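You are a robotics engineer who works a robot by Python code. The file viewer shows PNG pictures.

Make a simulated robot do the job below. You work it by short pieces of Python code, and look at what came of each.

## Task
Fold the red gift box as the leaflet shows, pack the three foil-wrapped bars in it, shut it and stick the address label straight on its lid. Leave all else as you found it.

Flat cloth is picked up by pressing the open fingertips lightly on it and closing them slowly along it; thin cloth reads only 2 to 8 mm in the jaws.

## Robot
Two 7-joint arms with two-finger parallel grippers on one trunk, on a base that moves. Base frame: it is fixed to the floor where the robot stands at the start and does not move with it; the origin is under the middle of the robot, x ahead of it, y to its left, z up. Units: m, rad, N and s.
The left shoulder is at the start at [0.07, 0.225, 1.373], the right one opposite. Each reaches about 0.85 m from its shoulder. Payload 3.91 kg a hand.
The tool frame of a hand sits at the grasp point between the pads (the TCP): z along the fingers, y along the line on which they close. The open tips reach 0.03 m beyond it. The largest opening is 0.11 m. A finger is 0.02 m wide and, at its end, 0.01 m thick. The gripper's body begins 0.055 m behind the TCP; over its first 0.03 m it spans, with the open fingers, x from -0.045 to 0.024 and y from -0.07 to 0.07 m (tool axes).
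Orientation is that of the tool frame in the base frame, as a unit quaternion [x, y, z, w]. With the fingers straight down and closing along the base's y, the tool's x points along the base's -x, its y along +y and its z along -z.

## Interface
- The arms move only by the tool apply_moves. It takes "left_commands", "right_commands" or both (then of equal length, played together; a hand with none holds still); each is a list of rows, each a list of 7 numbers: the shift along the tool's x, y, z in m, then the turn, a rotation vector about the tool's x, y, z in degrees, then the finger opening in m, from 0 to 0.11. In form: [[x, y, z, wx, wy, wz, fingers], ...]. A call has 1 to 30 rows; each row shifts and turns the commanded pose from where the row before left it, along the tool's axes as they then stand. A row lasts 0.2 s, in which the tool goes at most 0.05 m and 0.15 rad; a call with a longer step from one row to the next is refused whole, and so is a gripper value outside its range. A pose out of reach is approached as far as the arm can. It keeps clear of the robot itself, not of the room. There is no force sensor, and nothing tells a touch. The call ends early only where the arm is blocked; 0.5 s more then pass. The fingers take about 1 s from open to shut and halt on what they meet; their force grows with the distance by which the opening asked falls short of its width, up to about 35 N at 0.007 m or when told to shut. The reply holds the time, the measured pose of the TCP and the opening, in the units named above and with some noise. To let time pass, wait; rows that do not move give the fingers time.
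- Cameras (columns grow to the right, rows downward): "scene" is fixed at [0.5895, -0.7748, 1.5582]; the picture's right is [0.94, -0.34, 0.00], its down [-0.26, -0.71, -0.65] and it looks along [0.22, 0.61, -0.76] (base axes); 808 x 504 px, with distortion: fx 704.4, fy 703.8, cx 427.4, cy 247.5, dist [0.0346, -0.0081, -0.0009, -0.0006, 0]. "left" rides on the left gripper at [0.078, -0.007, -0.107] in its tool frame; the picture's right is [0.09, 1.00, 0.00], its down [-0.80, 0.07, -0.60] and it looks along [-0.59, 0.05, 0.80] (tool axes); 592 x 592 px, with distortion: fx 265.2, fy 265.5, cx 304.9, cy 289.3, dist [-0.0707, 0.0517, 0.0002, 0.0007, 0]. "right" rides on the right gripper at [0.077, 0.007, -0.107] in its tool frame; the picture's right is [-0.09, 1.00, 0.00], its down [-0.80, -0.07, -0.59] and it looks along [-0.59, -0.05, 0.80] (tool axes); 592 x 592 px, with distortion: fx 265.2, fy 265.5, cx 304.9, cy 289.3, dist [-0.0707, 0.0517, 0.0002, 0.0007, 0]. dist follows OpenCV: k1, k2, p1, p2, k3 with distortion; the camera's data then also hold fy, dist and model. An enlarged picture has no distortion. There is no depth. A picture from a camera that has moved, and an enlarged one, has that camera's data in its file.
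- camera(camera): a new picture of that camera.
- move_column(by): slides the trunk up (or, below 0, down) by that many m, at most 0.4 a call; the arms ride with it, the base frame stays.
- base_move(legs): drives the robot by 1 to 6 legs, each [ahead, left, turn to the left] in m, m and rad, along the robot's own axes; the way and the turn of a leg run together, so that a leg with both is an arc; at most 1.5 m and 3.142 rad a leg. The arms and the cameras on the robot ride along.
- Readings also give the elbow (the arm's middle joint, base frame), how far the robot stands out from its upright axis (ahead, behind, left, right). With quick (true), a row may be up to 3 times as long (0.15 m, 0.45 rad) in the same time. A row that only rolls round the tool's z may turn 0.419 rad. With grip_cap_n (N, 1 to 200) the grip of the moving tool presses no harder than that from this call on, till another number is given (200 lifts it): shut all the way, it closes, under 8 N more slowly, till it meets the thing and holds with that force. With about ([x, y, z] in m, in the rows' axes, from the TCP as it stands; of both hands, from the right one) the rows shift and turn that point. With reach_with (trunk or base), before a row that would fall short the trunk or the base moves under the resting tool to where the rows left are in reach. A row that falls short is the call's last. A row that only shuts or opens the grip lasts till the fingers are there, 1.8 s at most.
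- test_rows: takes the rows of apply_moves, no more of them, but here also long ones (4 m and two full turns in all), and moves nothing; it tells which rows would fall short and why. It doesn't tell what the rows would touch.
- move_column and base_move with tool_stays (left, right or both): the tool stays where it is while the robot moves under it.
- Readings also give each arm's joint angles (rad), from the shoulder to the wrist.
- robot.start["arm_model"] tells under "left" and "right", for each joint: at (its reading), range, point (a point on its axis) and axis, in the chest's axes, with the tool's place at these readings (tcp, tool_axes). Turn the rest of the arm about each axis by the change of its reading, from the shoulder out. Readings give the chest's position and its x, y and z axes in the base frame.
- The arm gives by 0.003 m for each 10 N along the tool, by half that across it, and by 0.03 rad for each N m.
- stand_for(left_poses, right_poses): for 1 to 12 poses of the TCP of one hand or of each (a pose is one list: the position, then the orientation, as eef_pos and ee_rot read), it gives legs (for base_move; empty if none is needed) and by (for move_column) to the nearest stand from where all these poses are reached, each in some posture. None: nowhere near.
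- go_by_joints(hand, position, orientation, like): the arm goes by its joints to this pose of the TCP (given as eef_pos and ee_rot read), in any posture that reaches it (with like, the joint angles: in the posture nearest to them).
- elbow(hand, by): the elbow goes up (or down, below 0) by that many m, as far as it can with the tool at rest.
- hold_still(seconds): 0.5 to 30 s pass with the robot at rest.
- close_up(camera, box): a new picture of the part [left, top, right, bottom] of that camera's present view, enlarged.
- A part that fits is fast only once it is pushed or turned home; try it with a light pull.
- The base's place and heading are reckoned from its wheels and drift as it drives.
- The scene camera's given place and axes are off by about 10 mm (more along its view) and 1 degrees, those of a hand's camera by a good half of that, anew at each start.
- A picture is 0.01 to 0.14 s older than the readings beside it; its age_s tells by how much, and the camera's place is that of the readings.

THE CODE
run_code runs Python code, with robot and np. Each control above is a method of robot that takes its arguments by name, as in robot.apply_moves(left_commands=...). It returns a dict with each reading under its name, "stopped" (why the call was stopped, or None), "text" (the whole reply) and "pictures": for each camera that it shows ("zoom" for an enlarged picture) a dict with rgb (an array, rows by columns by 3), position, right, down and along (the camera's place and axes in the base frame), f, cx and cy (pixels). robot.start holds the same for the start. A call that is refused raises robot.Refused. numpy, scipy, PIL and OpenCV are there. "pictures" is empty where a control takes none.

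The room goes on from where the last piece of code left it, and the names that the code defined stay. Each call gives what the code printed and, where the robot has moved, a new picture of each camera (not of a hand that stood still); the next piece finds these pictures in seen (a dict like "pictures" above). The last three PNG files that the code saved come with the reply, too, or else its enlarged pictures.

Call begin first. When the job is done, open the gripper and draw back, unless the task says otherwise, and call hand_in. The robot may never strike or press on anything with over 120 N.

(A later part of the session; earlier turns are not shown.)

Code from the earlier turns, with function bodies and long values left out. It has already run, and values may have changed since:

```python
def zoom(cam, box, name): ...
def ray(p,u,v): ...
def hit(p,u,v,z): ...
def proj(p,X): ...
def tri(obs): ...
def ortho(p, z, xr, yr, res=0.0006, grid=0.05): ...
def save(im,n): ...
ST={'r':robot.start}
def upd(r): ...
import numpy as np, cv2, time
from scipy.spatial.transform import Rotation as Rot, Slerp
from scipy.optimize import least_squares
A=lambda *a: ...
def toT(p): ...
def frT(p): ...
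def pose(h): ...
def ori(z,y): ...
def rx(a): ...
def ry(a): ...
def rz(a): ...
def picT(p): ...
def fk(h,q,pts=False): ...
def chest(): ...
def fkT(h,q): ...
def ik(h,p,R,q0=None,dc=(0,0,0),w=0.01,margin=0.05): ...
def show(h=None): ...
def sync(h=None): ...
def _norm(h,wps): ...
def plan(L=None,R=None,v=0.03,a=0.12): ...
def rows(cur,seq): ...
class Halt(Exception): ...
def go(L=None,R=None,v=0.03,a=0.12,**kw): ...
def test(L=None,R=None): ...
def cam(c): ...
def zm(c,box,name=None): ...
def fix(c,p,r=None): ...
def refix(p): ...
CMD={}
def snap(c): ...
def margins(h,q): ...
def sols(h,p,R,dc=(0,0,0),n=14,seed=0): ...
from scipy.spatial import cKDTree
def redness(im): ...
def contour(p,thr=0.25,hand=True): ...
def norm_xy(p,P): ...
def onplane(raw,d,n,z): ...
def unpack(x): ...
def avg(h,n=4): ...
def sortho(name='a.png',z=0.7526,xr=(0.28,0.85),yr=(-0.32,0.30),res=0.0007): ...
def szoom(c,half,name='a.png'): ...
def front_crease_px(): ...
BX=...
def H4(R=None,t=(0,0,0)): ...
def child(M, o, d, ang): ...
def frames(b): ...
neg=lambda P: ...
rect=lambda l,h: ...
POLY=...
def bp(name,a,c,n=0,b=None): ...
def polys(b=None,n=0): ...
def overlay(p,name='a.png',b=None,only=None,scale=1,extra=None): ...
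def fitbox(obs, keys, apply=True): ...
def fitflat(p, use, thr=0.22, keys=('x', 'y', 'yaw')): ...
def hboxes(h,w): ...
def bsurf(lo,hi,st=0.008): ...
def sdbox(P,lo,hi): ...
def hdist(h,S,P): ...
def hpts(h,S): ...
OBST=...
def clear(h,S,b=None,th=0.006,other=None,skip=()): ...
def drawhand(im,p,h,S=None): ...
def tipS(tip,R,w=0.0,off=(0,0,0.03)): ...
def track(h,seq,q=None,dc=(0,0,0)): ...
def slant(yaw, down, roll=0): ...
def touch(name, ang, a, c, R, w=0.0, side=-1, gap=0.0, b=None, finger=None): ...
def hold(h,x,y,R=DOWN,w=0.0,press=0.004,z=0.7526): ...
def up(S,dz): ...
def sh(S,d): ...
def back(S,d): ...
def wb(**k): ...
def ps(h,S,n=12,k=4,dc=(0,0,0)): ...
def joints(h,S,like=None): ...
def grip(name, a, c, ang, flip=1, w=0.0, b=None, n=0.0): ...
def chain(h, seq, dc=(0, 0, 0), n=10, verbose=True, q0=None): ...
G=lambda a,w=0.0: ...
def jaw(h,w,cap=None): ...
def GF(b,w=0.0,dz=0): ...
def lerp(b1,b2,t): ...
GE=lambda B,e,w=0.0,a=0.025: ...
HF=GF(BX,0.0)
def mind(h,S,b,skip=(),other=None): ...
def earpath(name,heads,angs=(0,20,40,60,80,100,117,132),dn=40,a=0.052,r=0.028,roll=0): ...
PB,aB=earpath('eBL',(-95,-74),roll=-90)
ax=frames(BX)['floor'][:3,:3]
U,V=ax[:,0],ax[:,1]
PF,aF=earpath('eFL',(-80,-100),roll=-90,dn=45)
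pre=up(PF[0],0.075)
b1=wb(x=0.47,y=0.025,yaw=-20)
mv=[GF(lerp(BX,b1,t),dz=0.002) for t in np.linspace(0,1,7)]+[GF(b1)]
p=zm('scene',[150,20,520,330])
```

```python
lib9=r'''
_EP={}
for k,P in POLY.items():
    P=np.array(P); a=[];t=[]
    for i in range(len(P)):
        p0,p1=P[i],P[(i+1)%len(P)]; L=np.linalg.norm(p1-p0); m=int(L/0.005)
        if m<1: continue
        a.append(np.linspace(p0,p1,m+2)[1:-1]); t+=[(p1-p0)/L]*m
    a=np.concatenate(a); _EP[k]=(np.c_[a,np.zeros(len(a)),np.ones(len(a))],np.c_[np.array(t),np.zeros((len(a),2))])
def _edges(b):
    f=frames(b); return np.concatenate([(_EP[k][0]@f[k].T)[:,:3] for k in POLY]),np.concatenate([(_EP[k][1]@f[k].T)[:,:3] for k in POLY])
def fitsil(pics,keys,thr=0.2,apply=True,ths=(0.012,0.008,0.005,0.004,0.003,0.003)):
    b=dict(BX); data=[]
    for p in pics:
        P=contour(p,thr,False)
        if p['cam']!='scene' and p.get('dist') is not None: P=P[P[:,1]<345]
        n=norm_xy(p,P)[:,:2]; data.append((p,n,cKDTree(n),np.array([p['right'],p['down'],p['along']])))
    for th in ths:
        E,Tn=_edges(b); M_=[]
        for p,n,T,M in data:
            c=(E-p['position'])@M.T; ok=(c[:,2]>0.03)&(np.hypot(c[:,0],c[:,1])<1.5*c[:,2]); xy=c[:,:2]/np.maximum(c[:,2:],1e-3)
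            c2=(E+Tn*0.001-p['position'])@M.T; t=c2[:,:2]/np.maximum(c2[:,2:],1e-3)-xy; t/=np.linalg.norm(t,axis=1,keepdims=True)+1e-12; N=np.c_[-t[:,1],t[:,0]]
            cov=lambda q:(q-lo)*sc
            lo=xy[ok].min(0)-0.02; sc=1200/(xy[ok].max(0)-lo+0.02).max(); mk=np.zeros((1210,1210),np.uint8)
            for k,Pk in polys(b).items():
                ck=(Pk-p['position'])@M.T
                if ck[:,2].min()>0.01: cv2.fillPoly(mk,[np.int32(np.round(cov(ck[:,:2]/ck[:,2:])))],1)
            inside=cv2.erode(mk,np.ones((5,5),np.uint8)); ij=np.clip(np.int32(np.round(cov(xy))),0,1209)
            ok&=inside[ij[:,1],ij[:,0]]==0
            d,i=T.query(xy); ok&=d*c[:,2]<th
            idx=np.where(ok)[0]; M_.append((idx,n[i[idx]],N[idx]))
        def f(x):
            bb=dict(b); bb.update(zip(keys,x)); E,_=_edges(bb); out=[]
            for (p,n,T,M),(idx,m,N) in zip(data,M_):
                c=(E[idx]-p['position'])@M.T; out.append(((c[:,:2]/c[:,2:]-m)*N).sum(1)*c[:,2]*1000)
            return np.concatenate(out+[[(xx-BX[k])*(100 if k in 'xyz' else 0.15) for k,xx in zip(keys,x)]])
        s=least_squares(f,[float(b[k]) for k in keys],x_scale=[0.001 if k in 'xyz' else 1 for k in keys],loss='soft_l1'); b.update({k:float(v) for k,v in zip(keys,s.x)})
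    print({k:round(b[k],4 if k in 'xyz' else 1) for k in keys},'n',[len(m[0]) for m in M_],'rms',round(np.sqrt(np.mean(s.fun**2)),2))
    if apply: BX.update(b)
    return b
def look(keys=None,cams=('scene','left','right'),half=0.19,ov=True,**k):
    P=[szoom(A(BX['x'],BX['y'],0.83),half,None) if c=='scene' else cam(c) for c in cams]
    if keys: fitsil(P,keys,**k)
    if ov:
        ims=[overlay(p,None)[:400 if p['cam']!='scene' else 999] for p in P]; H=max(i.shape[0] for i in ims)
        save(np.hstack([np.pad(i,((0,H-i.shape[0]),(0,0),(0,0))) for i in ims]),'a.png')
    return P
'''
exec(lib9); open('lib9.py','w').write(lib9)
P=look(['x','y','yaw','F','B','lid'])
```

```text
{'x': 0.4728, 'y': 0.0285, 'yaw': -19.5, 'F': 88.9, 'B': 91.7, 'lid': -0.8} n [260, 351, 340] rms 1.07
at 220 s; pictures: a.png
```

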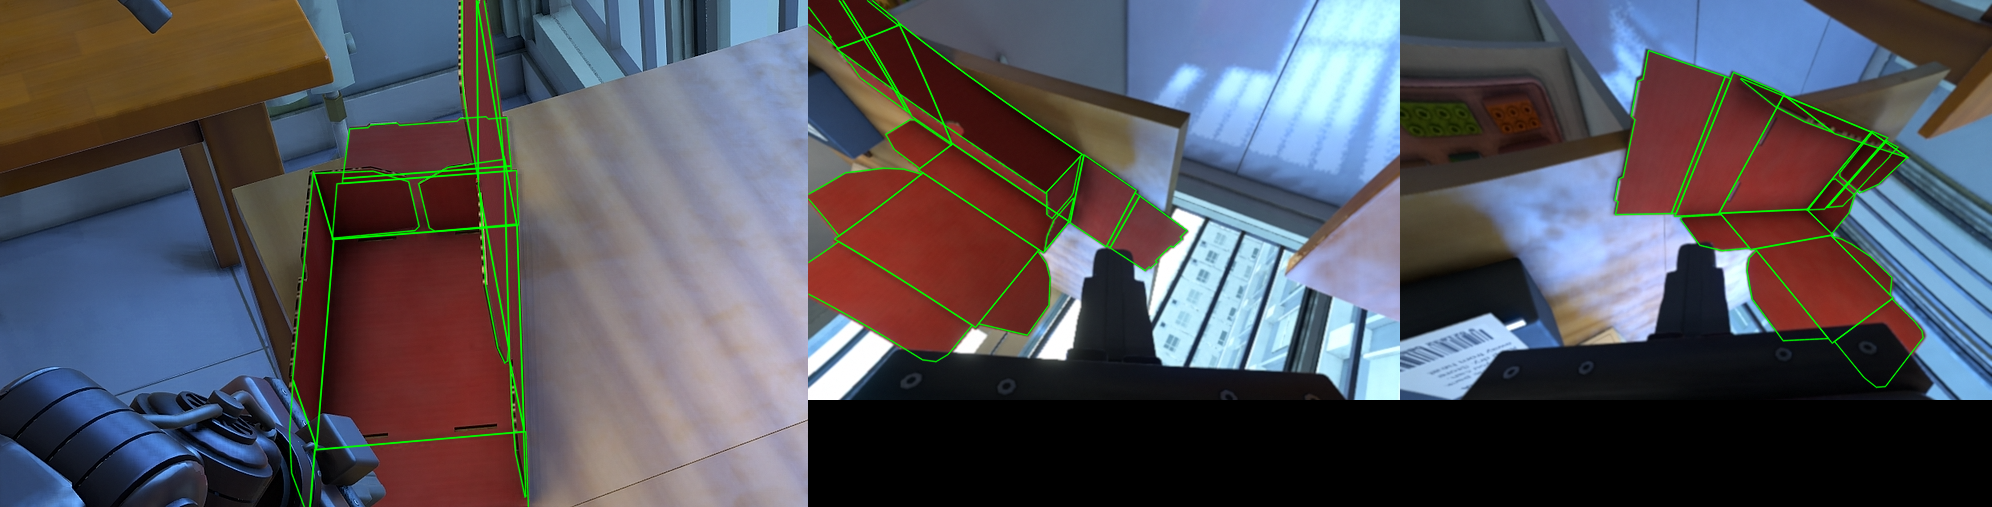

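```python
def GFL(b,w=0.0,dz=0): return up(grip('F',0.028,-0.02,27,1,w,b=b),dz)
HF=GFL(BX); print(HF[1].as_matrix()[:,0],clear('left',GFL(BX,0.04),th=0.015))
ax=frames(BX)['floor'][:3,:3]; U,V=ax[:,0],ax[:,1]
PB,aB=earpath('eBR',(95,74),roll=90)
for s,e in zip(PB,aB): print(e,clear('right',s,wb(eBR=e),th=0.012,other=HF))
pre=sh(PB[0],-V*0.06+A(0,0,0.05)); print(clear('right',pre,th=0.02))
PF,aF=earpath('eFR',(80,100),roll=90,dn=45)
for s,e in zip(PF,aF): print(e,clear('right',s,wb(eFR=e,eBR=90),th=0.012,other=HF))
go(L=[up(back(GFL(BX,0.04),0.08),0.02),back(GFL(BX,0.04),0.05)]); go(L=GFL(BX,0.04),v=0.015); print(jaw('left',0.0,200)); show('left')
test(R=[pre]+PB)
```

```text
[ 0.3066  0.8366 -0.4539] []
0 []
0 ['tipP-eBR 0']
20 ['tipP-eBR 1']
40 ['tipP-eBR 1']
60 ['tipP-eBR 1']
80 ['tipP-eBR 1']
100 ['tipP-eBR 1']
117 ['tipP-eBR 1']
132 ['tipP-eBR 1']
['body-printer 4']
0 []
0 ['tipP-eFR 0']
20 ['tipP-eFR 1']
40 ['tipP-eFR 1']
60 ['tipP-eFR 2']
80 ['tipP-eFR 1']
100 ['tipP-eFR 1']
117 ['tipP-eFR 1', 'tipP-eBR 12']
132 ['tipP-eFR 2']
0.0027
left p=[0.4138 0.0851 0.8045] z=[-0.141 -0.432 -0.891] y=[ 0.943 -0.334  0.013] w=0.0027 q=[ 1.16  0.78 -1.55  1.74 -1.08  0.06  0.54] el=[0.28 0.42 1.11] err(mm)=[ 0.3 -0.1 -1.5] rot=[0.1 0.4 0. ]
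every row is in reach
at 227 s; pictures: scene, left
```

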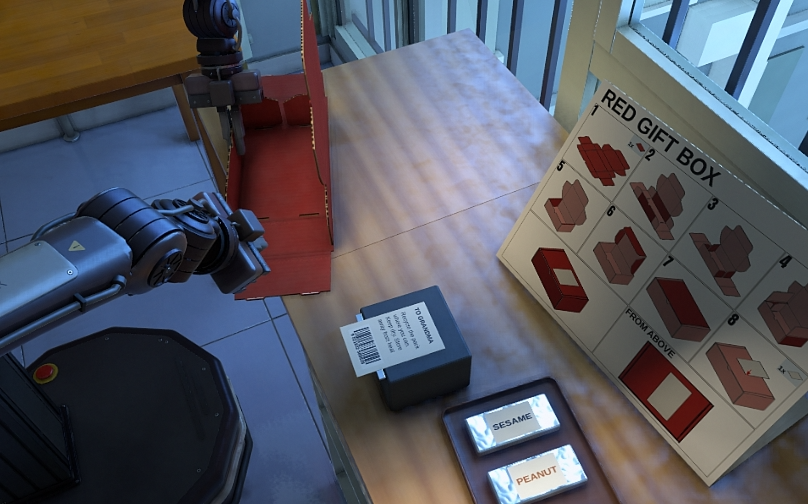

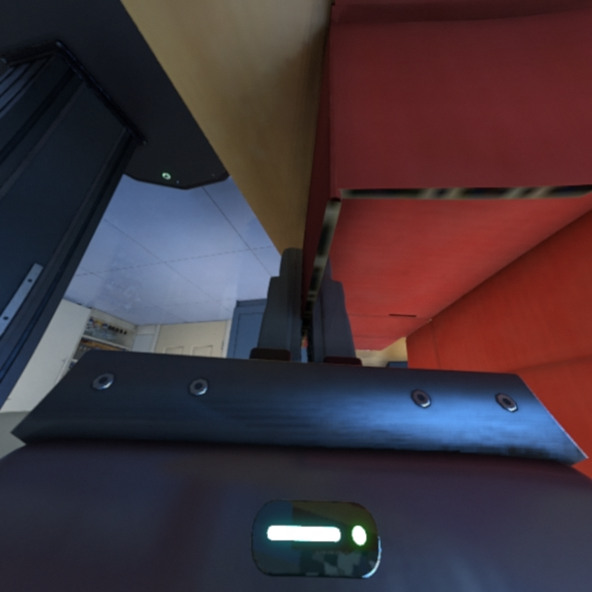

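```python
pp=zm('scene',[320,270,490,420])
base=hit(pp,621,392,0.75); 
for z in (0.81,0.82,0.83): print(z,hit(pp,629,292,z),base)
zt=0.822
print([np.round(hit(pp,u,v,zt),3) for u,v in ((252,130),(515,52),(629,292),(353,383))])
print('label',[np.round(hit(pp,u,v,zt),3) for u,v in ((183,194),(469,107),(540,265),(242,362))])
pre=sh(PB[0],-V*0.035+A(0,0,0.04)); pre0=sh(pre,-U*0.06+A(0,0,0.02))
print(clear('right',pre,th=0.03),clear('right',pre0,th=0.03),clear('right',PB[0],th=0.03))
```

```text
0.81 [ 0.563  -0.4572  0.81  ] [ 0.5588 -0.4641  0.75  ]
0.82 [ 0.5597 -0.4624  0.82  ] [ 0.5588 -0.4641  0.75  ]
0.83 [ 0.5565 -0.4675  0.83  ] [ 0.5588 -0.4641  0.75  ]
[array([ 0.464, -0.337,  0.822]), array([ 0.571, -0.348,  0.822]), array([ 0.559, -0.463,  0.822]), array([ 0.454, -0.453,  0.822])]
label [array([ 0.43 , -0.352,  0.822]), array([ 0.543, -0.364,  0.822]), array([ 0.535, -0.439,  0.822]), array([ 0.422, -0.428,  0.822])]
['tipM-eBR 29', 'body-printer 12'] [] ['tipP-eBR 15', 'body-wR 20', 'tipM-sR 25', 'tipM-table 22', 'wrist-printer 24']
at 227 s; pictures: 259_zoom.png
```

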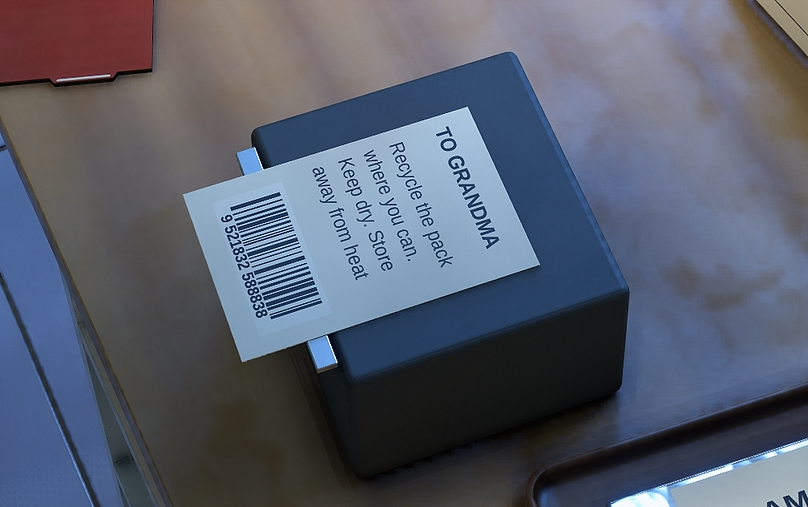

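```python
OBST['printer']=(A(0.45,-0.467,0.75),A(0.575,-0.334,0.826)); OBST['label']=(A(0.418,-0.442,0.812),A(0.55,-0.348,0.83))
def sweep(h,wps,b=None,th=0.012,skip=(),other=None,v=0.02):
    S=plan(**{('L' if h=='left' else 'R'):wps},v=v,a=0.15)[h]; worst={}
    for i,s in enumerate(S):
        for o in clear(h,s,b,th=th,skip=skip,other=other):
            k,d=o.rsplit(' ',1); k2=k.split('-')[-1]
            if k2 not in worst or float(d)<worst[k2][0]: worst[k2]=(float(d),k,i)
    print('sweep',h,len(S),[v for v in worst.values()]); return min([v[0] for v in worst.values()]+[99])
pre=sh(PB[0],-V*0.03+A(0,0,0.045)); pre0=sh(pre,-U*0.06+A(0,0,0.02))
m=sweep('right',[pre0,pre,PB[0]],th=0.02)
if m>8:
    go(R=[pre0,pre]); go(R=PB[0],v=0.02); go(R=PB[1:],v=0.01); show('right')
    go(R=[PB[-3],back(PB[-4],0.03),up(back(PB[-4],0.07),0.03)],v=0.015)
    BX['eBR']=90
    pre=up(PF[0],0.075)
    m=sweep('right',[pre,PF[0]],th=0.02)
    if m>8:
        go(R=pre); go(R=PF[0],v=0.02); go(R=PF[1:],v=0.01); show('right')
        go(R=[PF[-3],back(PF[-4],0.03),up(back(PF[-4],0.08),0.02)],v=0.015)
        BX['eFR']=90
P=look(['x','y','yaw','B'],cams=('scene','right'))
```

```text
sweep right 12 [(15.0, 'tipP-eBR', 11), (12.0, 'body-printer', 10)]
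right p=[ 0.456  -0.0816  0.7961] z=[ 0.444  0.622 -0.645] y=[0.375 0.525 0.764] w=0.0000 q=[ 1.16  0.99 -1.94  1.94 -0.06 -0.21  2.73] el=[ 0.23 -0.46  1.12] err(mm)=[ 0.6 -0.9 -1.1] rot=[-0.1  0.1  0. ]
sweep right 11 [(15.0, 'tipP-eFR', 9)]
right p=[ 0.414  -0.0659  0.8019] z=[ 0.117  0.698 -0.706] y=[0.114 0.697 0.708] w=0.0000 q=[ 1.3   0.95 -1.98  1.92 -0.34  0.08  2.54] el=[ 0.25 -0.46  1.14] err(mm)=[-0.3 -0.3  0.5] rot=[ 0.1 -0.1  0.2]
{'x': 0.4742, 'y': 0.0277, 'yaw': -19.2, 'B': 91.2} n [218, 239] rms 0.86
at 246 s; pictures: scene, right, a.png
```

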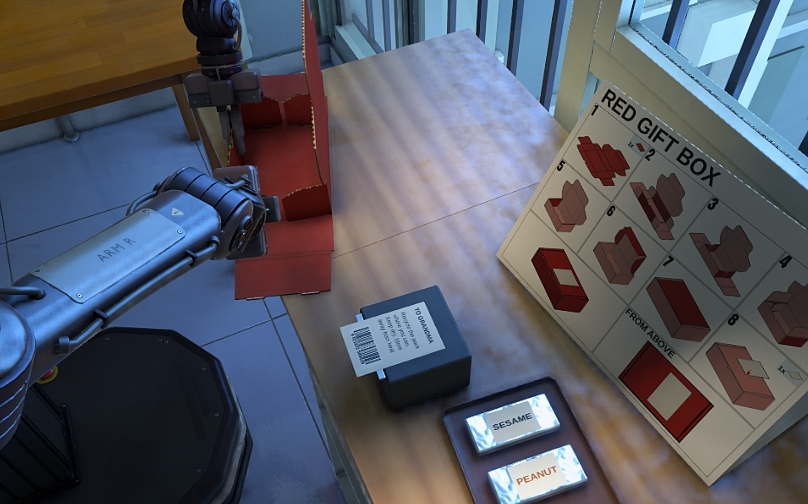

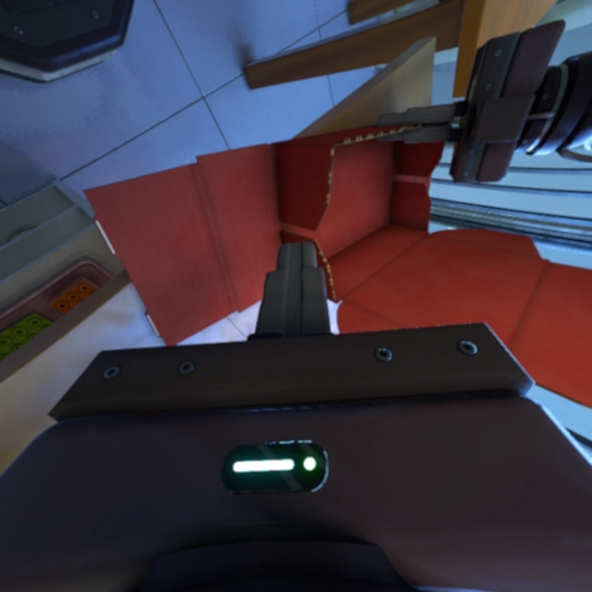

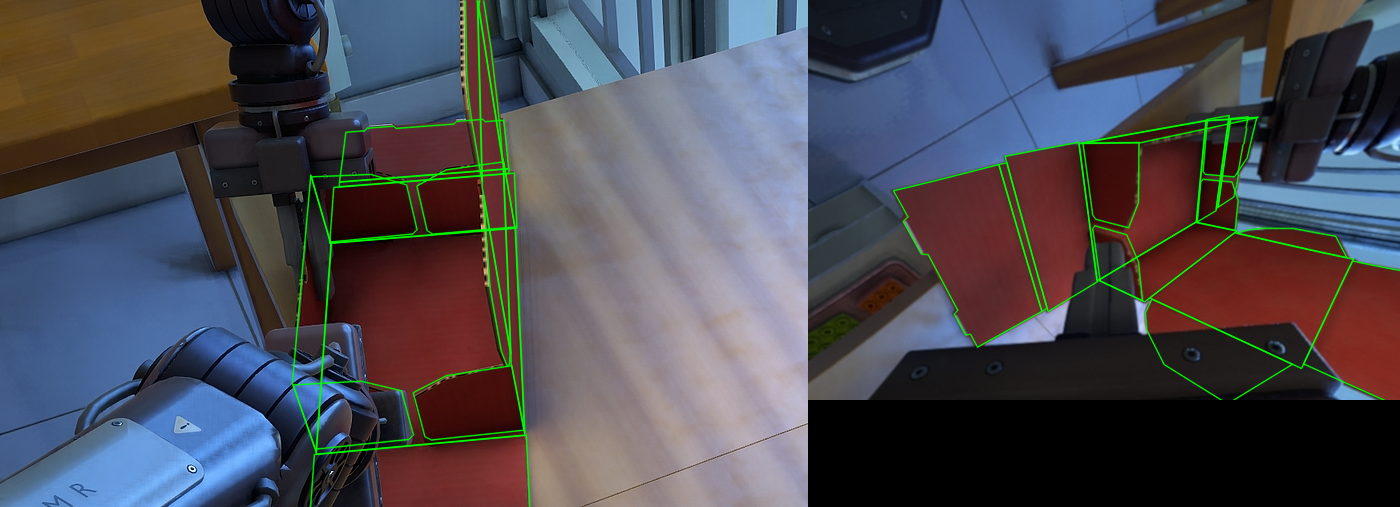

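```python
BX.update(eBR=88,eFR=88,F=90)
def GFL(b,w=0.0,dz=0,c=-0.055): return up(grip('F',0.028,c,27,1,w,b=b),dz)
print(clear('left',GFL(BX,0.03),th=0.015))
jaw('left',0.03); go(L=GFL(BX,0.03),v=0.012); print(jaw('left',0.0)); HF=CMD['left']
def sidepath(s,cfg,a=0.045,u=-0.045):
    g=1 if s=='R' else -1; P=[];B=[]
    for (so,hi,hd,dn,uu) in cfg:
        b=wb(**{'s'+s:so,'h'+s:hi,'i'+s:hi}); R=slant(BX['yaw']+g*hd,dn,g*90)
        P.append(touch('i'+s,None,a,g*uu,R,b=b)); B.append(b)
    return P,B
cfg=[(0,0,60,22,-0.048),(12,3,60,22,-0.048),(25,7,62,22,-0.047),(42,10,65,25,-0.045),(60,12,70,30,-0.04),(76,13,75,35,-0.035),(89,15,80,42,-0.03),(89,27,82,50,-0.027),(89,39,85,58,-0.025),(89,50,85,65,-0.025)]
PS_,BS_=sidepath('R',cfg)
for s,b,c in zip(PS_,BS_,cfg): print(c,np.round(s[0],3),clear('right',s,b,th=0.012,other=HF))
s0=up(PS_[0],-0.022); s00=back(s0,0.0); hd=rz(BX['yaw']+60).apply([1,0,0]); s00=sh(s0,-hd*0.055); s000=up(s00,0.07)
sweep('right',[s000,s00,s0],th=0.015)
test(R=[s000,s00,s0]+PS_)
```

```text
['finP-F 14']
0.0024
(0, 0, 60, 22, -0.048) [ 0.33  -0.2    0.752] ['tipP-iR -6']
(12, 3, 60, 22, -0.048) [ 0.33  -0.199  0.781] ['finP-iR -4']
(25, 7, 62, 22, -0.047) [ 0.334 -0.192  0.814] ['tipP-iR 1']
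(42, 10, 65, 25, -0.045) [ 0.346 -0.17   0.851] ['tipP-iR 1']
(60, 12, 70, 30, -0.04) [ 0.365 -0.138  0.878] ['tipP-iR 2']
(76, 13, 75, 35, -0.035) [ 0.385 -0.104  0.89 ] ['tipP-iR 1']
(89, 15, 80, 42, -0.03) [ 0.403 -0.074  0.891] ['tipP-iR 0']
(89, 27, 82, 50, -0.027) [ 0.414 -0.055  0.881] ['tipM-iR 0']
(89, 39, 85, 58, -0.025) [ 0.421 -0.044  0.868] ['tipM-iR 0']
(89, 50, 85, 65, -0.025) [ 0.424 -0.038  0.854] ['tipM-iR 0']
sweep right 15 [(2.0, 'finP-iR', 14)]
every row is in reach
at 249 s; pictures: scene, left
```

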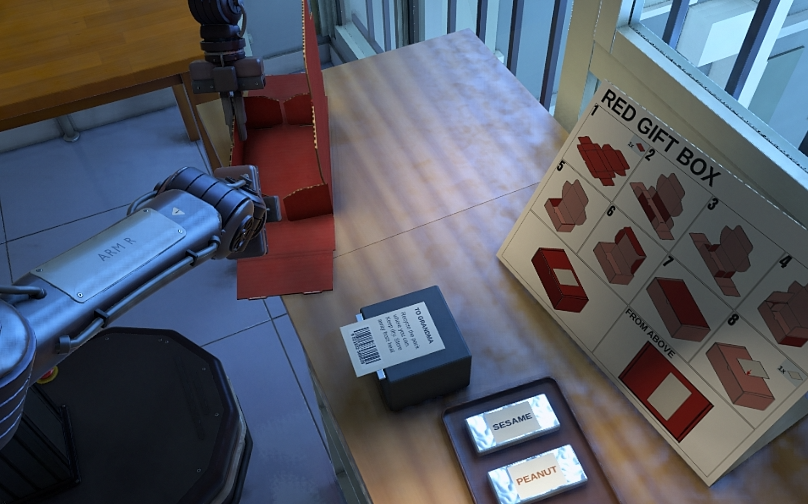

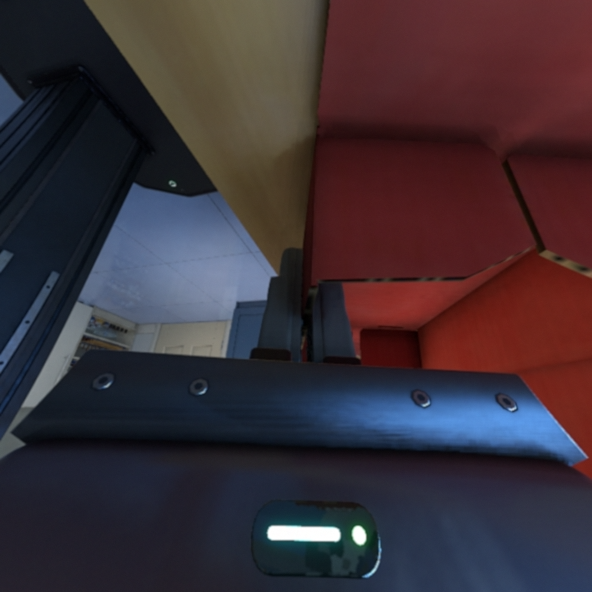

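```python
P=look(['x','y','yaw'],cams=('scene','right'),ov=False)
PS_,BS_=sidepath('R',cfg)
s0=up(PS_[0],-0.028); s00=sh(s0,-hd*0.055); s000=up(s00,0.07)
go(R=[s000,s00]); go(R=s0,v=0.02); show('right')
go(R=PS_[:7],v=0.012); show()
BX.update(sR=89,hR=15,iR=15)
P=look(None,cams=('scene','right'))
```

```text
{'x': 0.4751, 'y': 0.0289, 'yaw': -19.0} n [222, 257] rms 1.25
right p=[ 0.3283 -0.1981  0.7244] z=[ 0.703  0.607 -0.37 ] y=[0.283 0.239 0.929] w=0.0000 q=[ 0.6   1.13 -2.11  1.78  0.9   0.13  2.46] el=[ 0.14 -0.49  1.08] err(mm)=[-3.   0.7  0.4] rot=[ 0.3 -0.1 -0.3]
left p=[0.427  0.1185 0.8057] z=[-0.149 -0.429 -0.891] y=[ 0.947 -0.322 -0.003] w=0.0024 q=[ 1.18  0.82 -1.56  1.7  -1.1   0.12  0.48] el=[0.27 0.43 1.12] err(mm)=[-0.1  1.7 -0.3] rot=[0.  0.2 0.3]
right p=[ 0.4043 -0.0745  0.892 ] z=[ 0.358  0.652 -0.669] y=[0.323 0.585 0.744] w=0.0000 q=[ 1.23  1.19 -1.76  2.26 -0.38 -0.23  2.79] el=[ 0.19 -0.49  1.16] err(mm)=[-0.  -1.8  1.1] rot=[0.1 0.  0.2]
at 258 s; pictures: scene, right, a.png
```

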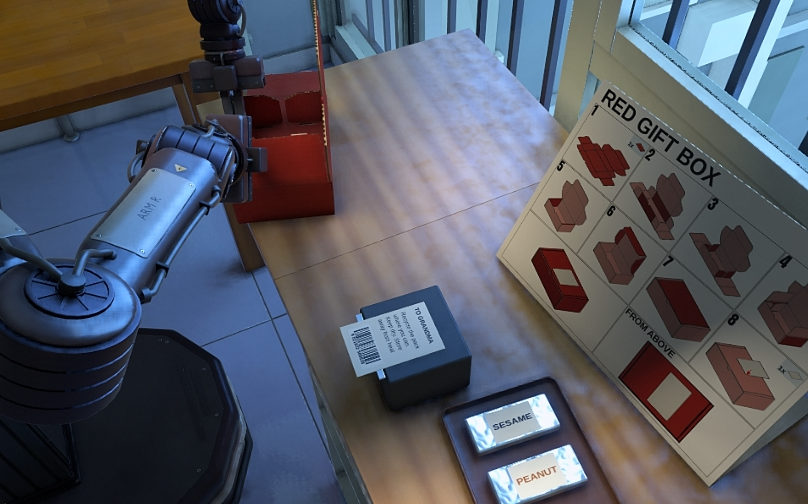

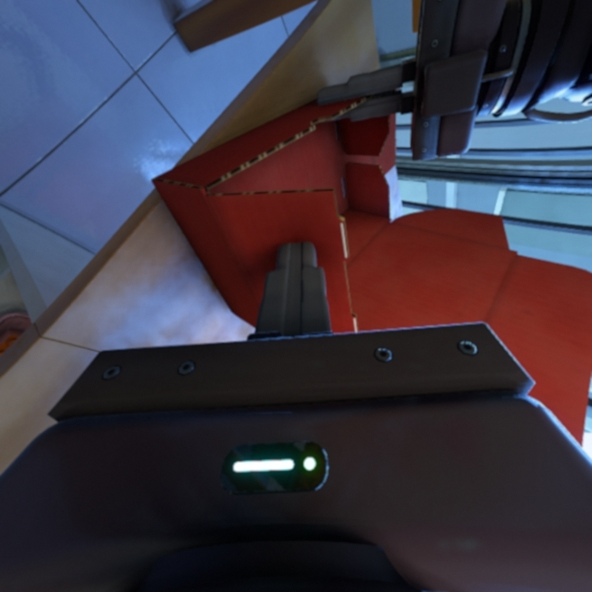

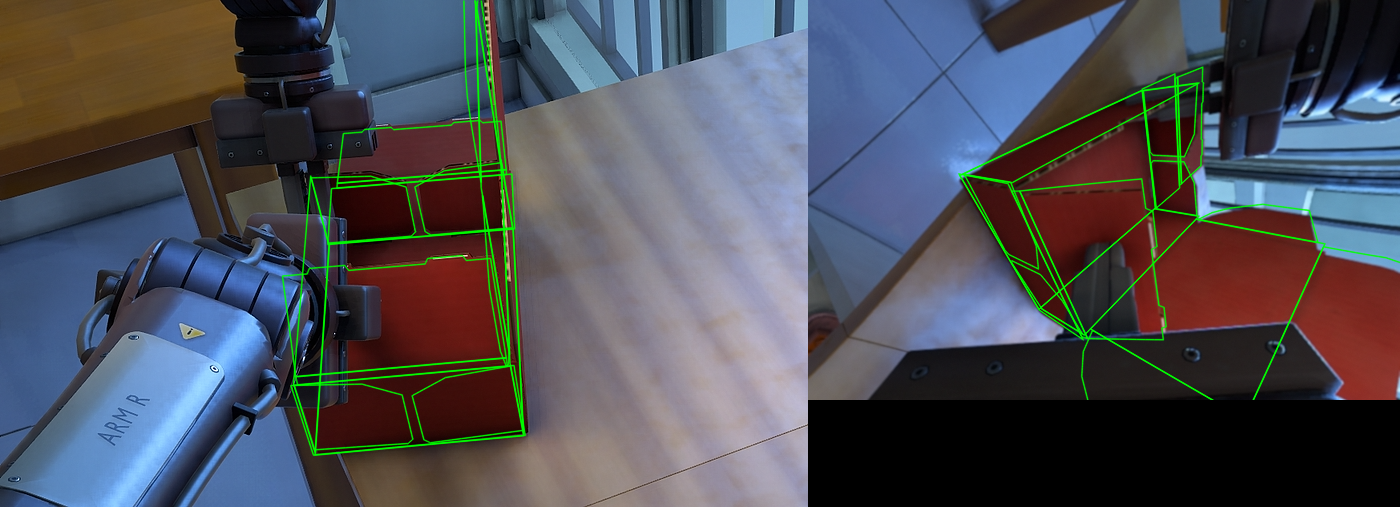

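```python
go(R=PS_[7:],v=0.008,a=0.07); show()
BX.update(sR=89,hR=50,iR=50)
P=look(None,cams=('scene','right'))
p=zm('right',[130,90,470,345],'b.png')
```

```text
left p=[0.4268 0.1185 0.8052] z=[-0.143 -0.428 -0.892] y=[ 0.948 -0.317  0.001] w=0.0024 q=[ 1.18  0.83 -1.56  1.7  -1.09  0.12  0.49] el=[0.27 0.43 1.12] err(mm)=[-0.3  1.7 -0.8] rot=[ 0.2 -0.1  0.7]
right p=[ 0.4248 -0.0367  0.8569] z=[ 0.171  0.393 -0.904] y=[0.367 0.826 0.428] w=0.0000 q=[ 1.07  0.73 -1.36  1.98 -1.12 -0.38  3.02] el=[ 0.28 -0.41  1.09] err(mm)=[-0.1  0.   2.8] rot=[0.4 0.  0.1]
at 260 s; pictures: scene, right, a.png, b.png
```

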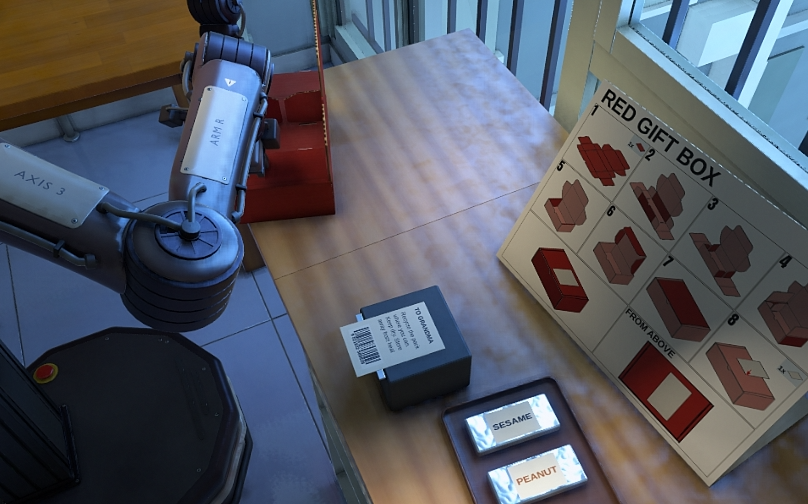

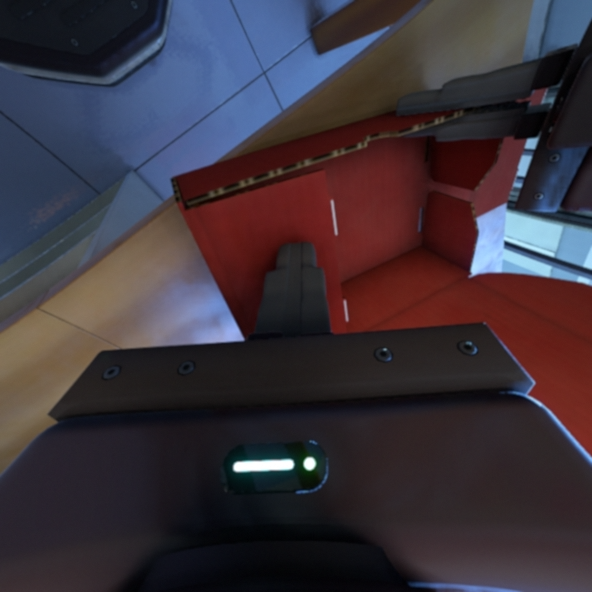

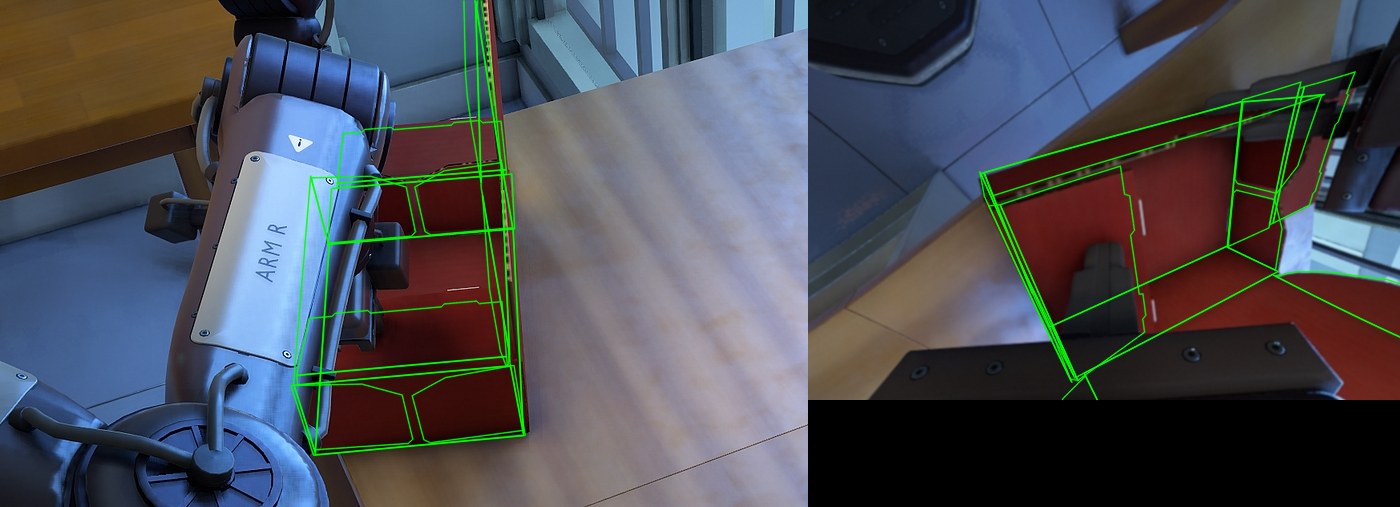

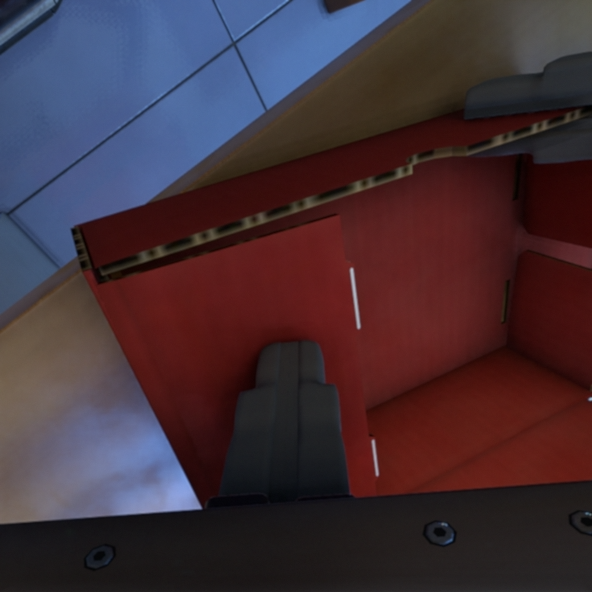

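```python
go(R=[PS_[8],PS_[7],PS_[6],PS_[5],back(PS_[5],0.05),(A(0.33,-0.22,0.88),slant(50,35,90))],v=0.015)
BX.update(sR=58,hR=25,iR=25)
P=look(['x','y','yaw','B','sR','iR'],cams=('scene','right'),ths=(0.02,0.015,0.012,0.008,0.005,0.004,0.003))
```

```text
{'x': 0.4745, 'y': 0.0266, 'yaw': -18.9, 'B': 89.8, 'sR': 65.4, 'iR': 22.6} n [250, 244] rms 1.52
at 264 s; pictures: scene, right, a.png
```

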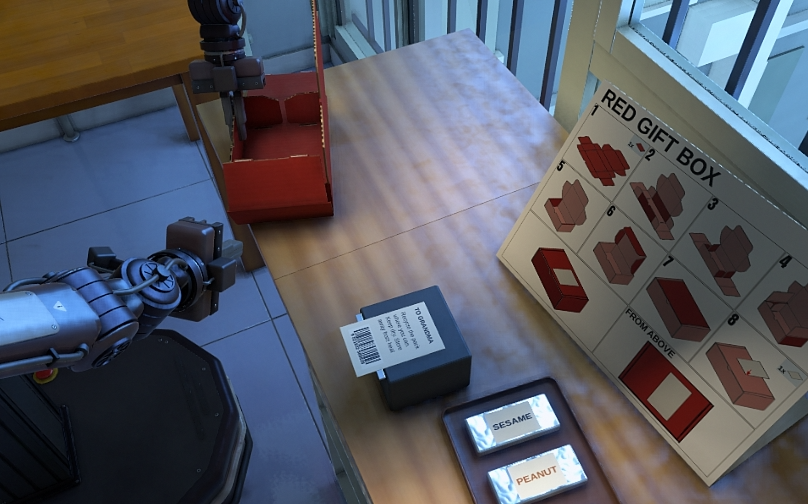

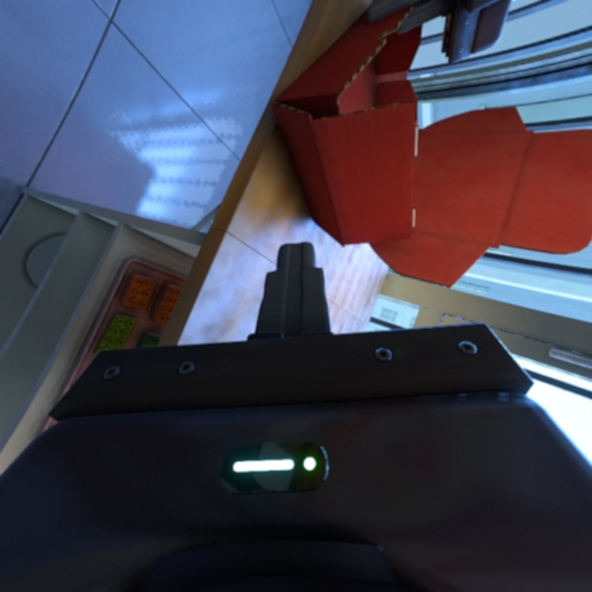

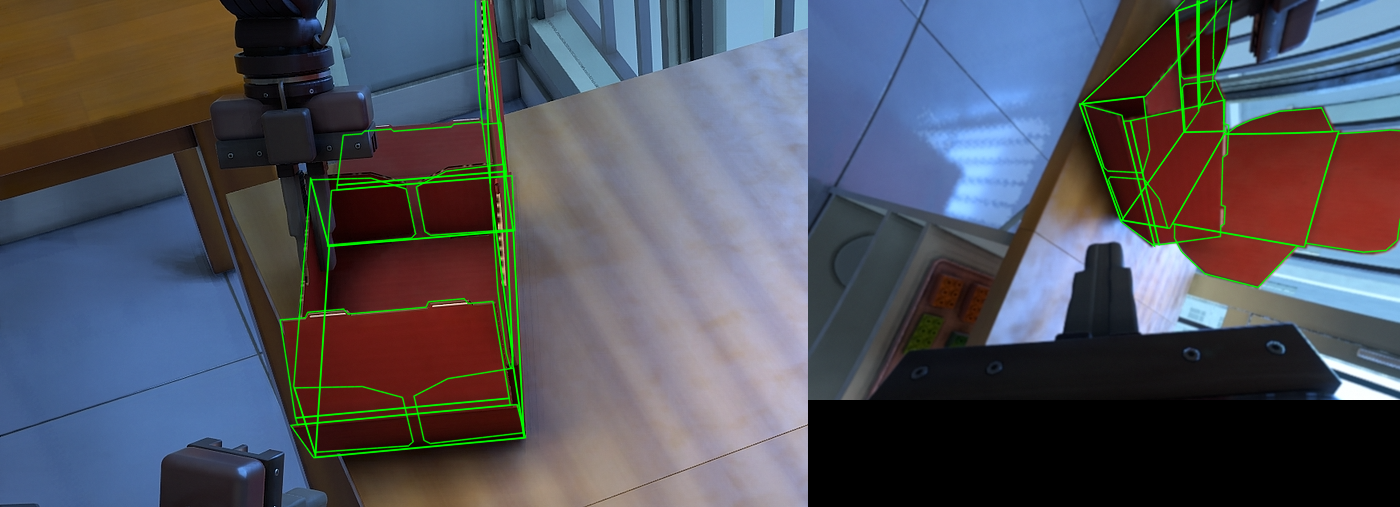

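```python
BX.update(hR=24,iR=24,sR=64)
b1=wb(x=0.468,y=0.03,yaw=-2)
Hrel=(np.linalg.inv(frames(BX)['floor'])@H4(CMD['left'][1],CMD['left'][0]))
def carried(b,Hrel,w=0.0,dz=0):
    M=frames(b)['floor']@Hrel; return (M[:3,3]+A(0,0,dz),Rot.from_matrix(M[:3,:3]),w)
go(L=[carried(lerp(BX,b1,t),Hrel,dz=0.001) for t in (0,0.33,0.66,1)]+[carried(b1,Hrel)],v=0.012,a=0.07); BX.update(b1); HF=CMD['left']
P=look(['x','y','yaw','B','sR','iR'],cams=('scene','right'))
def pinch(s,so,t,r1=0.038,a2=0.043,u=-0.01,lean=0,maxs=90,mins=0,extra=0.0):
    g=1 if s=='R' else -1; b=wb(**{'s'+s:so,'h'+s:t/2,'i'+s:t/2}); f=frames(b)
    P1=(f['s'+s]@A(r1,g*u,-0.0026,1))[:3]; P2=(f['i'+s]@A(a2,g*u,-0.0026,1))[:3]
    W=g*f['floor'][:3,1]; Z=A(0,0,1); d=P2-P1; sl=np.clip(90-np.degrees(np.arctan2(d@Z,d@W)),mins,maxs)
    R=slant(b['yaw']+g*90,sl,g*90); y=R.apply([0,1,0]); w=abs(d@y)+extra
    R=Rot.from_rotvec(y*np.radians(lean)*-1)*R
    return tipS((P1+P2)/2,R,w),b,sl
PP=[]
for so,t in ((89,50),(89,65),(89,80),(90,95),(90,110),(90,125),(90,140),(90,155),(90,166),(90,180)):
    S,b,sl=pinch('R',so,t); PP.append(S); print(so,t,round(sl),round(S[2],4),np.round(S[0],3),clear('right',S,b,th=0.015,other=HF,skip=('sR','iR','hR','eFR','eBR')))
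chain('right',PP,q0=np.array(ST['r']['right_joint angles']))
test(R=[back(PP[0],0.05)]+PP)
```

```text
{'x': 0.4667, 'y': 0.031, 'yaw': -2.3, 'B': 89.1, 'sR': 63.0, 'iR': 27.3} n [296, 226] rms 1.12
89 50 27 0.0781 [ 0.452 -0.096  0.838] []
89 65 35 0.074 [ 0.452 -0.09   0.837] []
89 80 44 0.0687 [ 0.452 -0.084  0.835] []
90 95 54 0.0624 [ 0.452 -0.079  0.832] []
90 110 63 0.0552 [ 0.453 -0.075  0.829] []
90 125 73 0.0472 [ 0.453 -0.072  0.825] []
90 140 83 0.0386 [ 0.453 -0.07   0.821] []
90 155 90 0.0295 [ 0.453 -0.071  0.818] []
90 166 90 0.022 [ 0.453 -0.075  0.816] []
90 180 90 0.0117 [ 0.452 -0.08   0.815] []
bad 0.0 margin 0.15 [ 1.    1.01 -1.56  1.67 -0.45  0.56  2.28] [ 1.42  0.44 -1.77  1.6  -1.31 -0.15  2.77]
every row is in reach
at 266 s; pictures: scene, left, a.png
```

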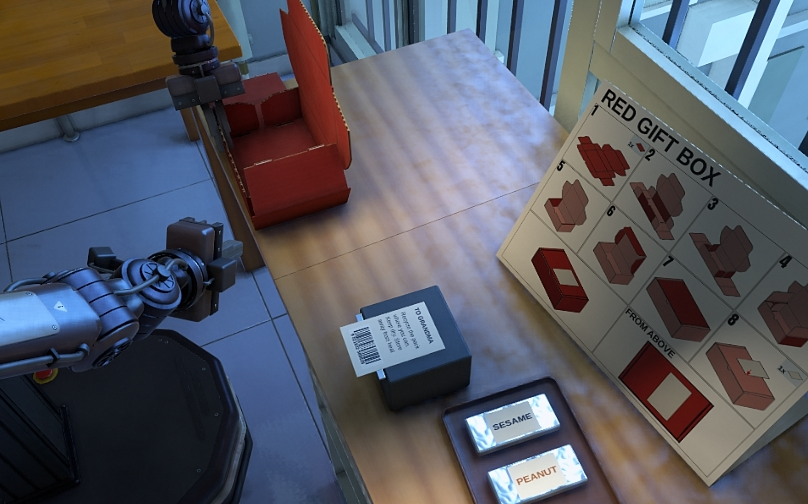

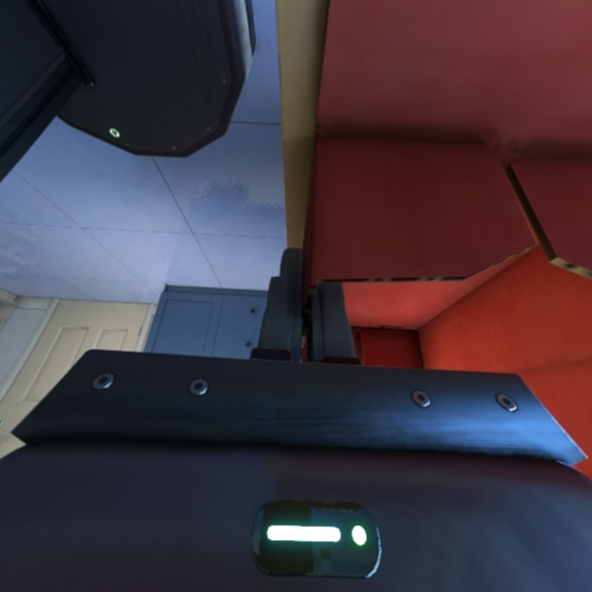

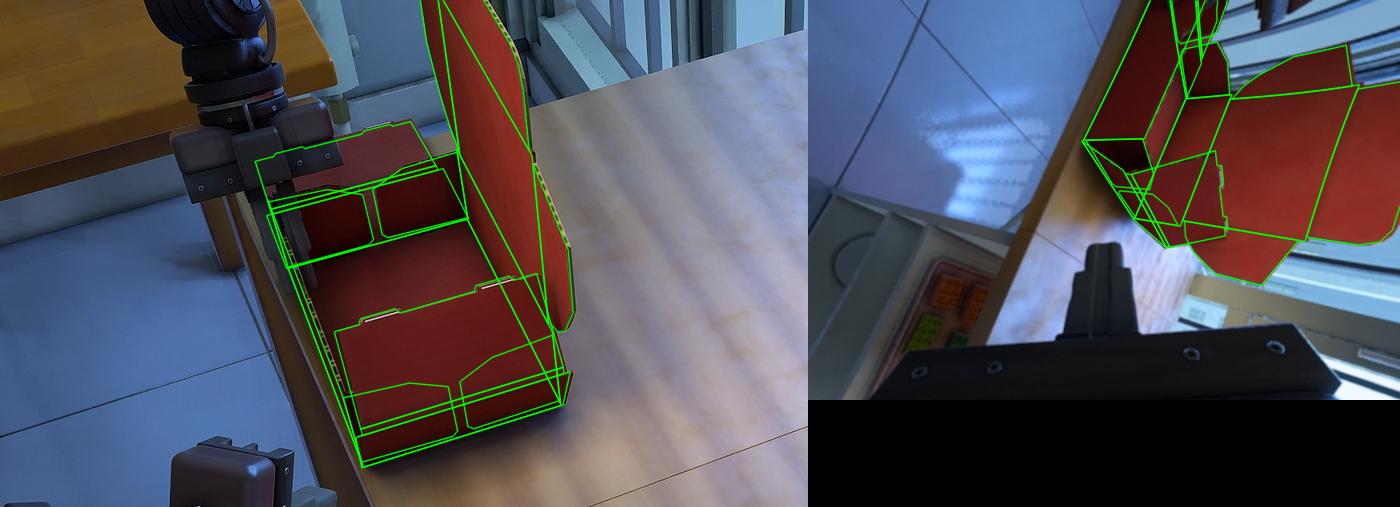

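```python
ax=frames(BX)['floor'][:3,:3]; U,V=ax[:,0],ax[:,1]
s0=sh(PP[0],-V*0.060+A(0,0,0.012)); s00=sh(s0,-U*0.09+A(0,0,0.02))
m=sweep('right',[s00,s0],th=0.02,other=HF)
if m>4:
    go(R=[s00,s0],v=0.025); show('right')
    go(R=PP[0],v=0.01); go(R=PP[1:4],v=0.006,a=0.06); show('right'); ca=cam('right')
    go(R=PP[4:7],v=0.006,a=0.06); show()
    cb=cam('right'); save(np.hstack([ca['rgb'][:400],cb['rgb'][:400]]),'a.png')
    p=szoom(A(BX['x'],BX['y']-0.06,0.80),0.09,'b.png')
```

```text
sweep right 10 [(14.0, 'tipP-iR', 9)]
right p=[ 0.4512 -0.1535  0.853 ] z=[ 0.034  0.892 -0.45 ] y=[0.013 0.45  0.893] w=0.0779 q=[ 0.82  1.12 -1.27  1.68 -0.66  0.63  2.14] el=[ 0.18 -0.49  1.1 ] err(mm)=[1.9 2.2 3.3] rot=[ 0.2 -0.2  0.2]
right p=[ 0.451  -0.079   0.8326] z=[ 0.029  0.592 -0.805] y=[0.032 0.805 0.593] w=0.0671 q=[ 1.01  0.87 -1.35  1.78 -0.94  0.04  2.37] el=[ 0.25 -0.44  1.09] err(mm)=[-1.4 -0.5  0.7] rot=[ 0.3 -0.3 -0.2]
left p=[0.3952 0.1025 0.804 ] z=[-0.022 -0.454 -0.891] y=[ 0.999 -0.045 -0.002] w=0.0024 q=[ 1.08  0.92 -1.52  1.92 -0.98 -0.08  0.81] el=[0.24 0.45 1.11] err(mm)=[-1.1  0.1 -2. ] rot=[-0.   0.1 -0.4]
right p=[ 0.4527 -0.0689  0.8242] z=[ 0.009  0.119 -0.993] y=[0.043 0.992 0.12 ] w=0.0387 q=[ 1.28  0.53 -1.57  1.66 -1.33 -0.22  2.7 ] el=[ 0.33 -0.36  1.12] err(mm)=[-0.   1.5  2.9] rot=[ 0.2 -0.2 -0.3]
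at 276 s; pictures: scene, right, a.png, b.png
```

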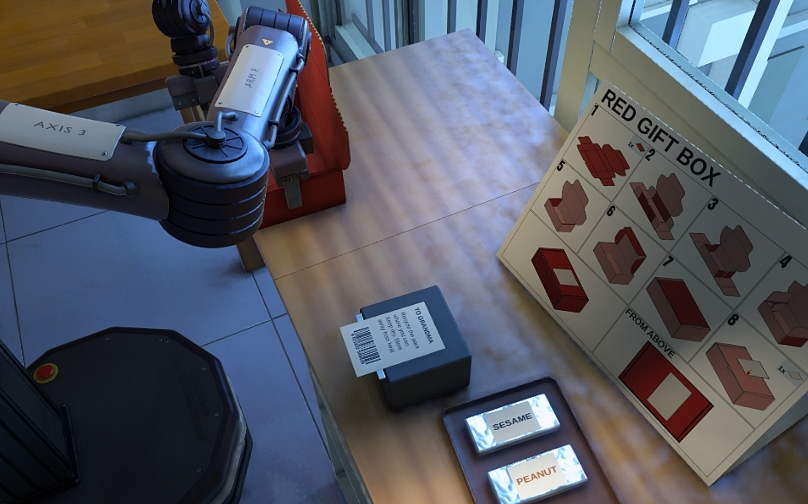

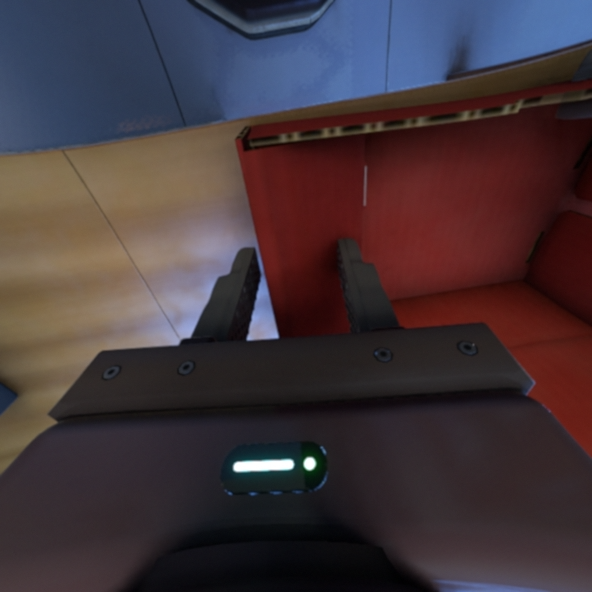

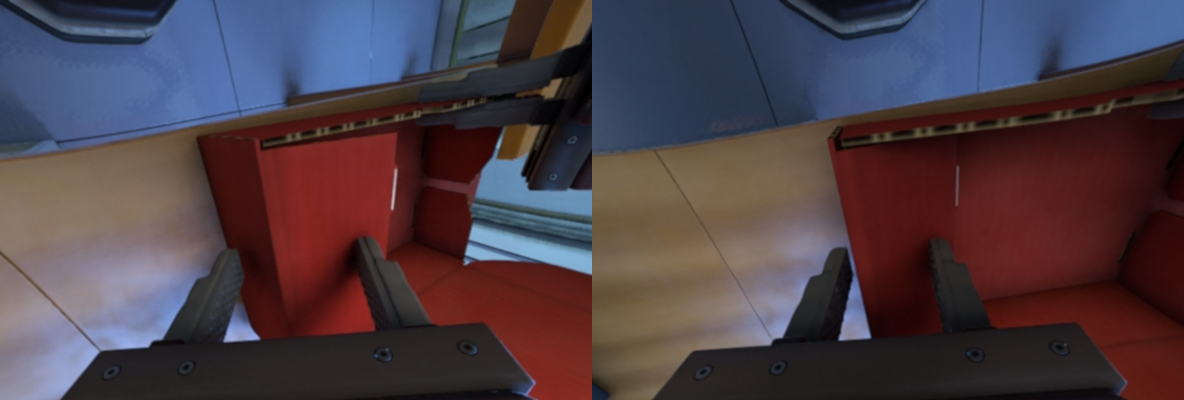

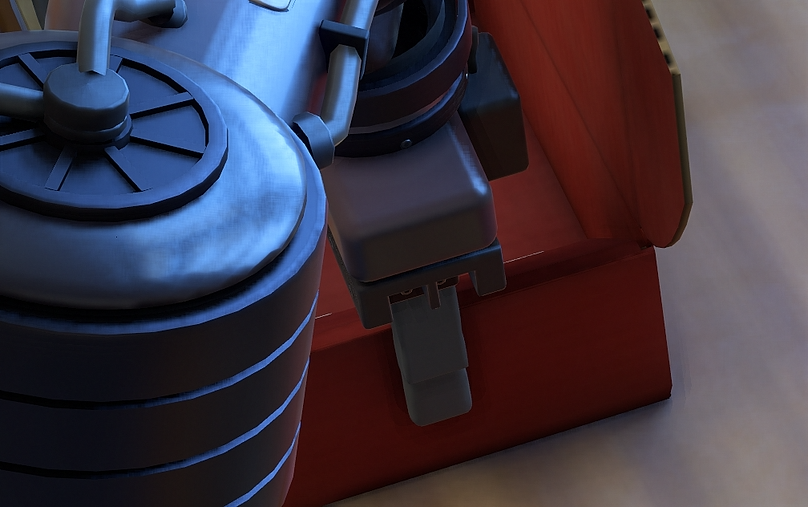

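```python
go(R=PP[7],v=0.02,a=0.13); go(R=PP[8],v=0.02); upd(robot.hold_still(seconds=0.5)); show()
p=zm('right',[190,100,420,345],'a.png')
```

```text
left p=[0.3965 0.1034 0.8047] z=[-0.024 -0.453 -0.891] y=[ 0.999 -0.044 -0.005] w=0.0024 q=[ 1.08  0.92 -1.52  1.92 -0.98 -0.08  0.81] el=[0.24 0.45 1.11] err(mm)=[ 0.2  1.1 -1.3] rot=[ 0.   0.3 -0.3]
right p=[ 0.4524 -0.0741  0.8164] z=[ 0.002  0.006 -1.   ] y=[0.04  0.999 0.006] w=0.0224 q=[ 1.37  0.44 -1.7   1.62 -1.36 -0.19  2.78] el=[ 0.34 -0.34  1.14] err(mm)=[-0.1  1.   0.5] rot=[ 0.3 -0.1 -0. ]
at 278 s; pictures: scene, right, a.png
```

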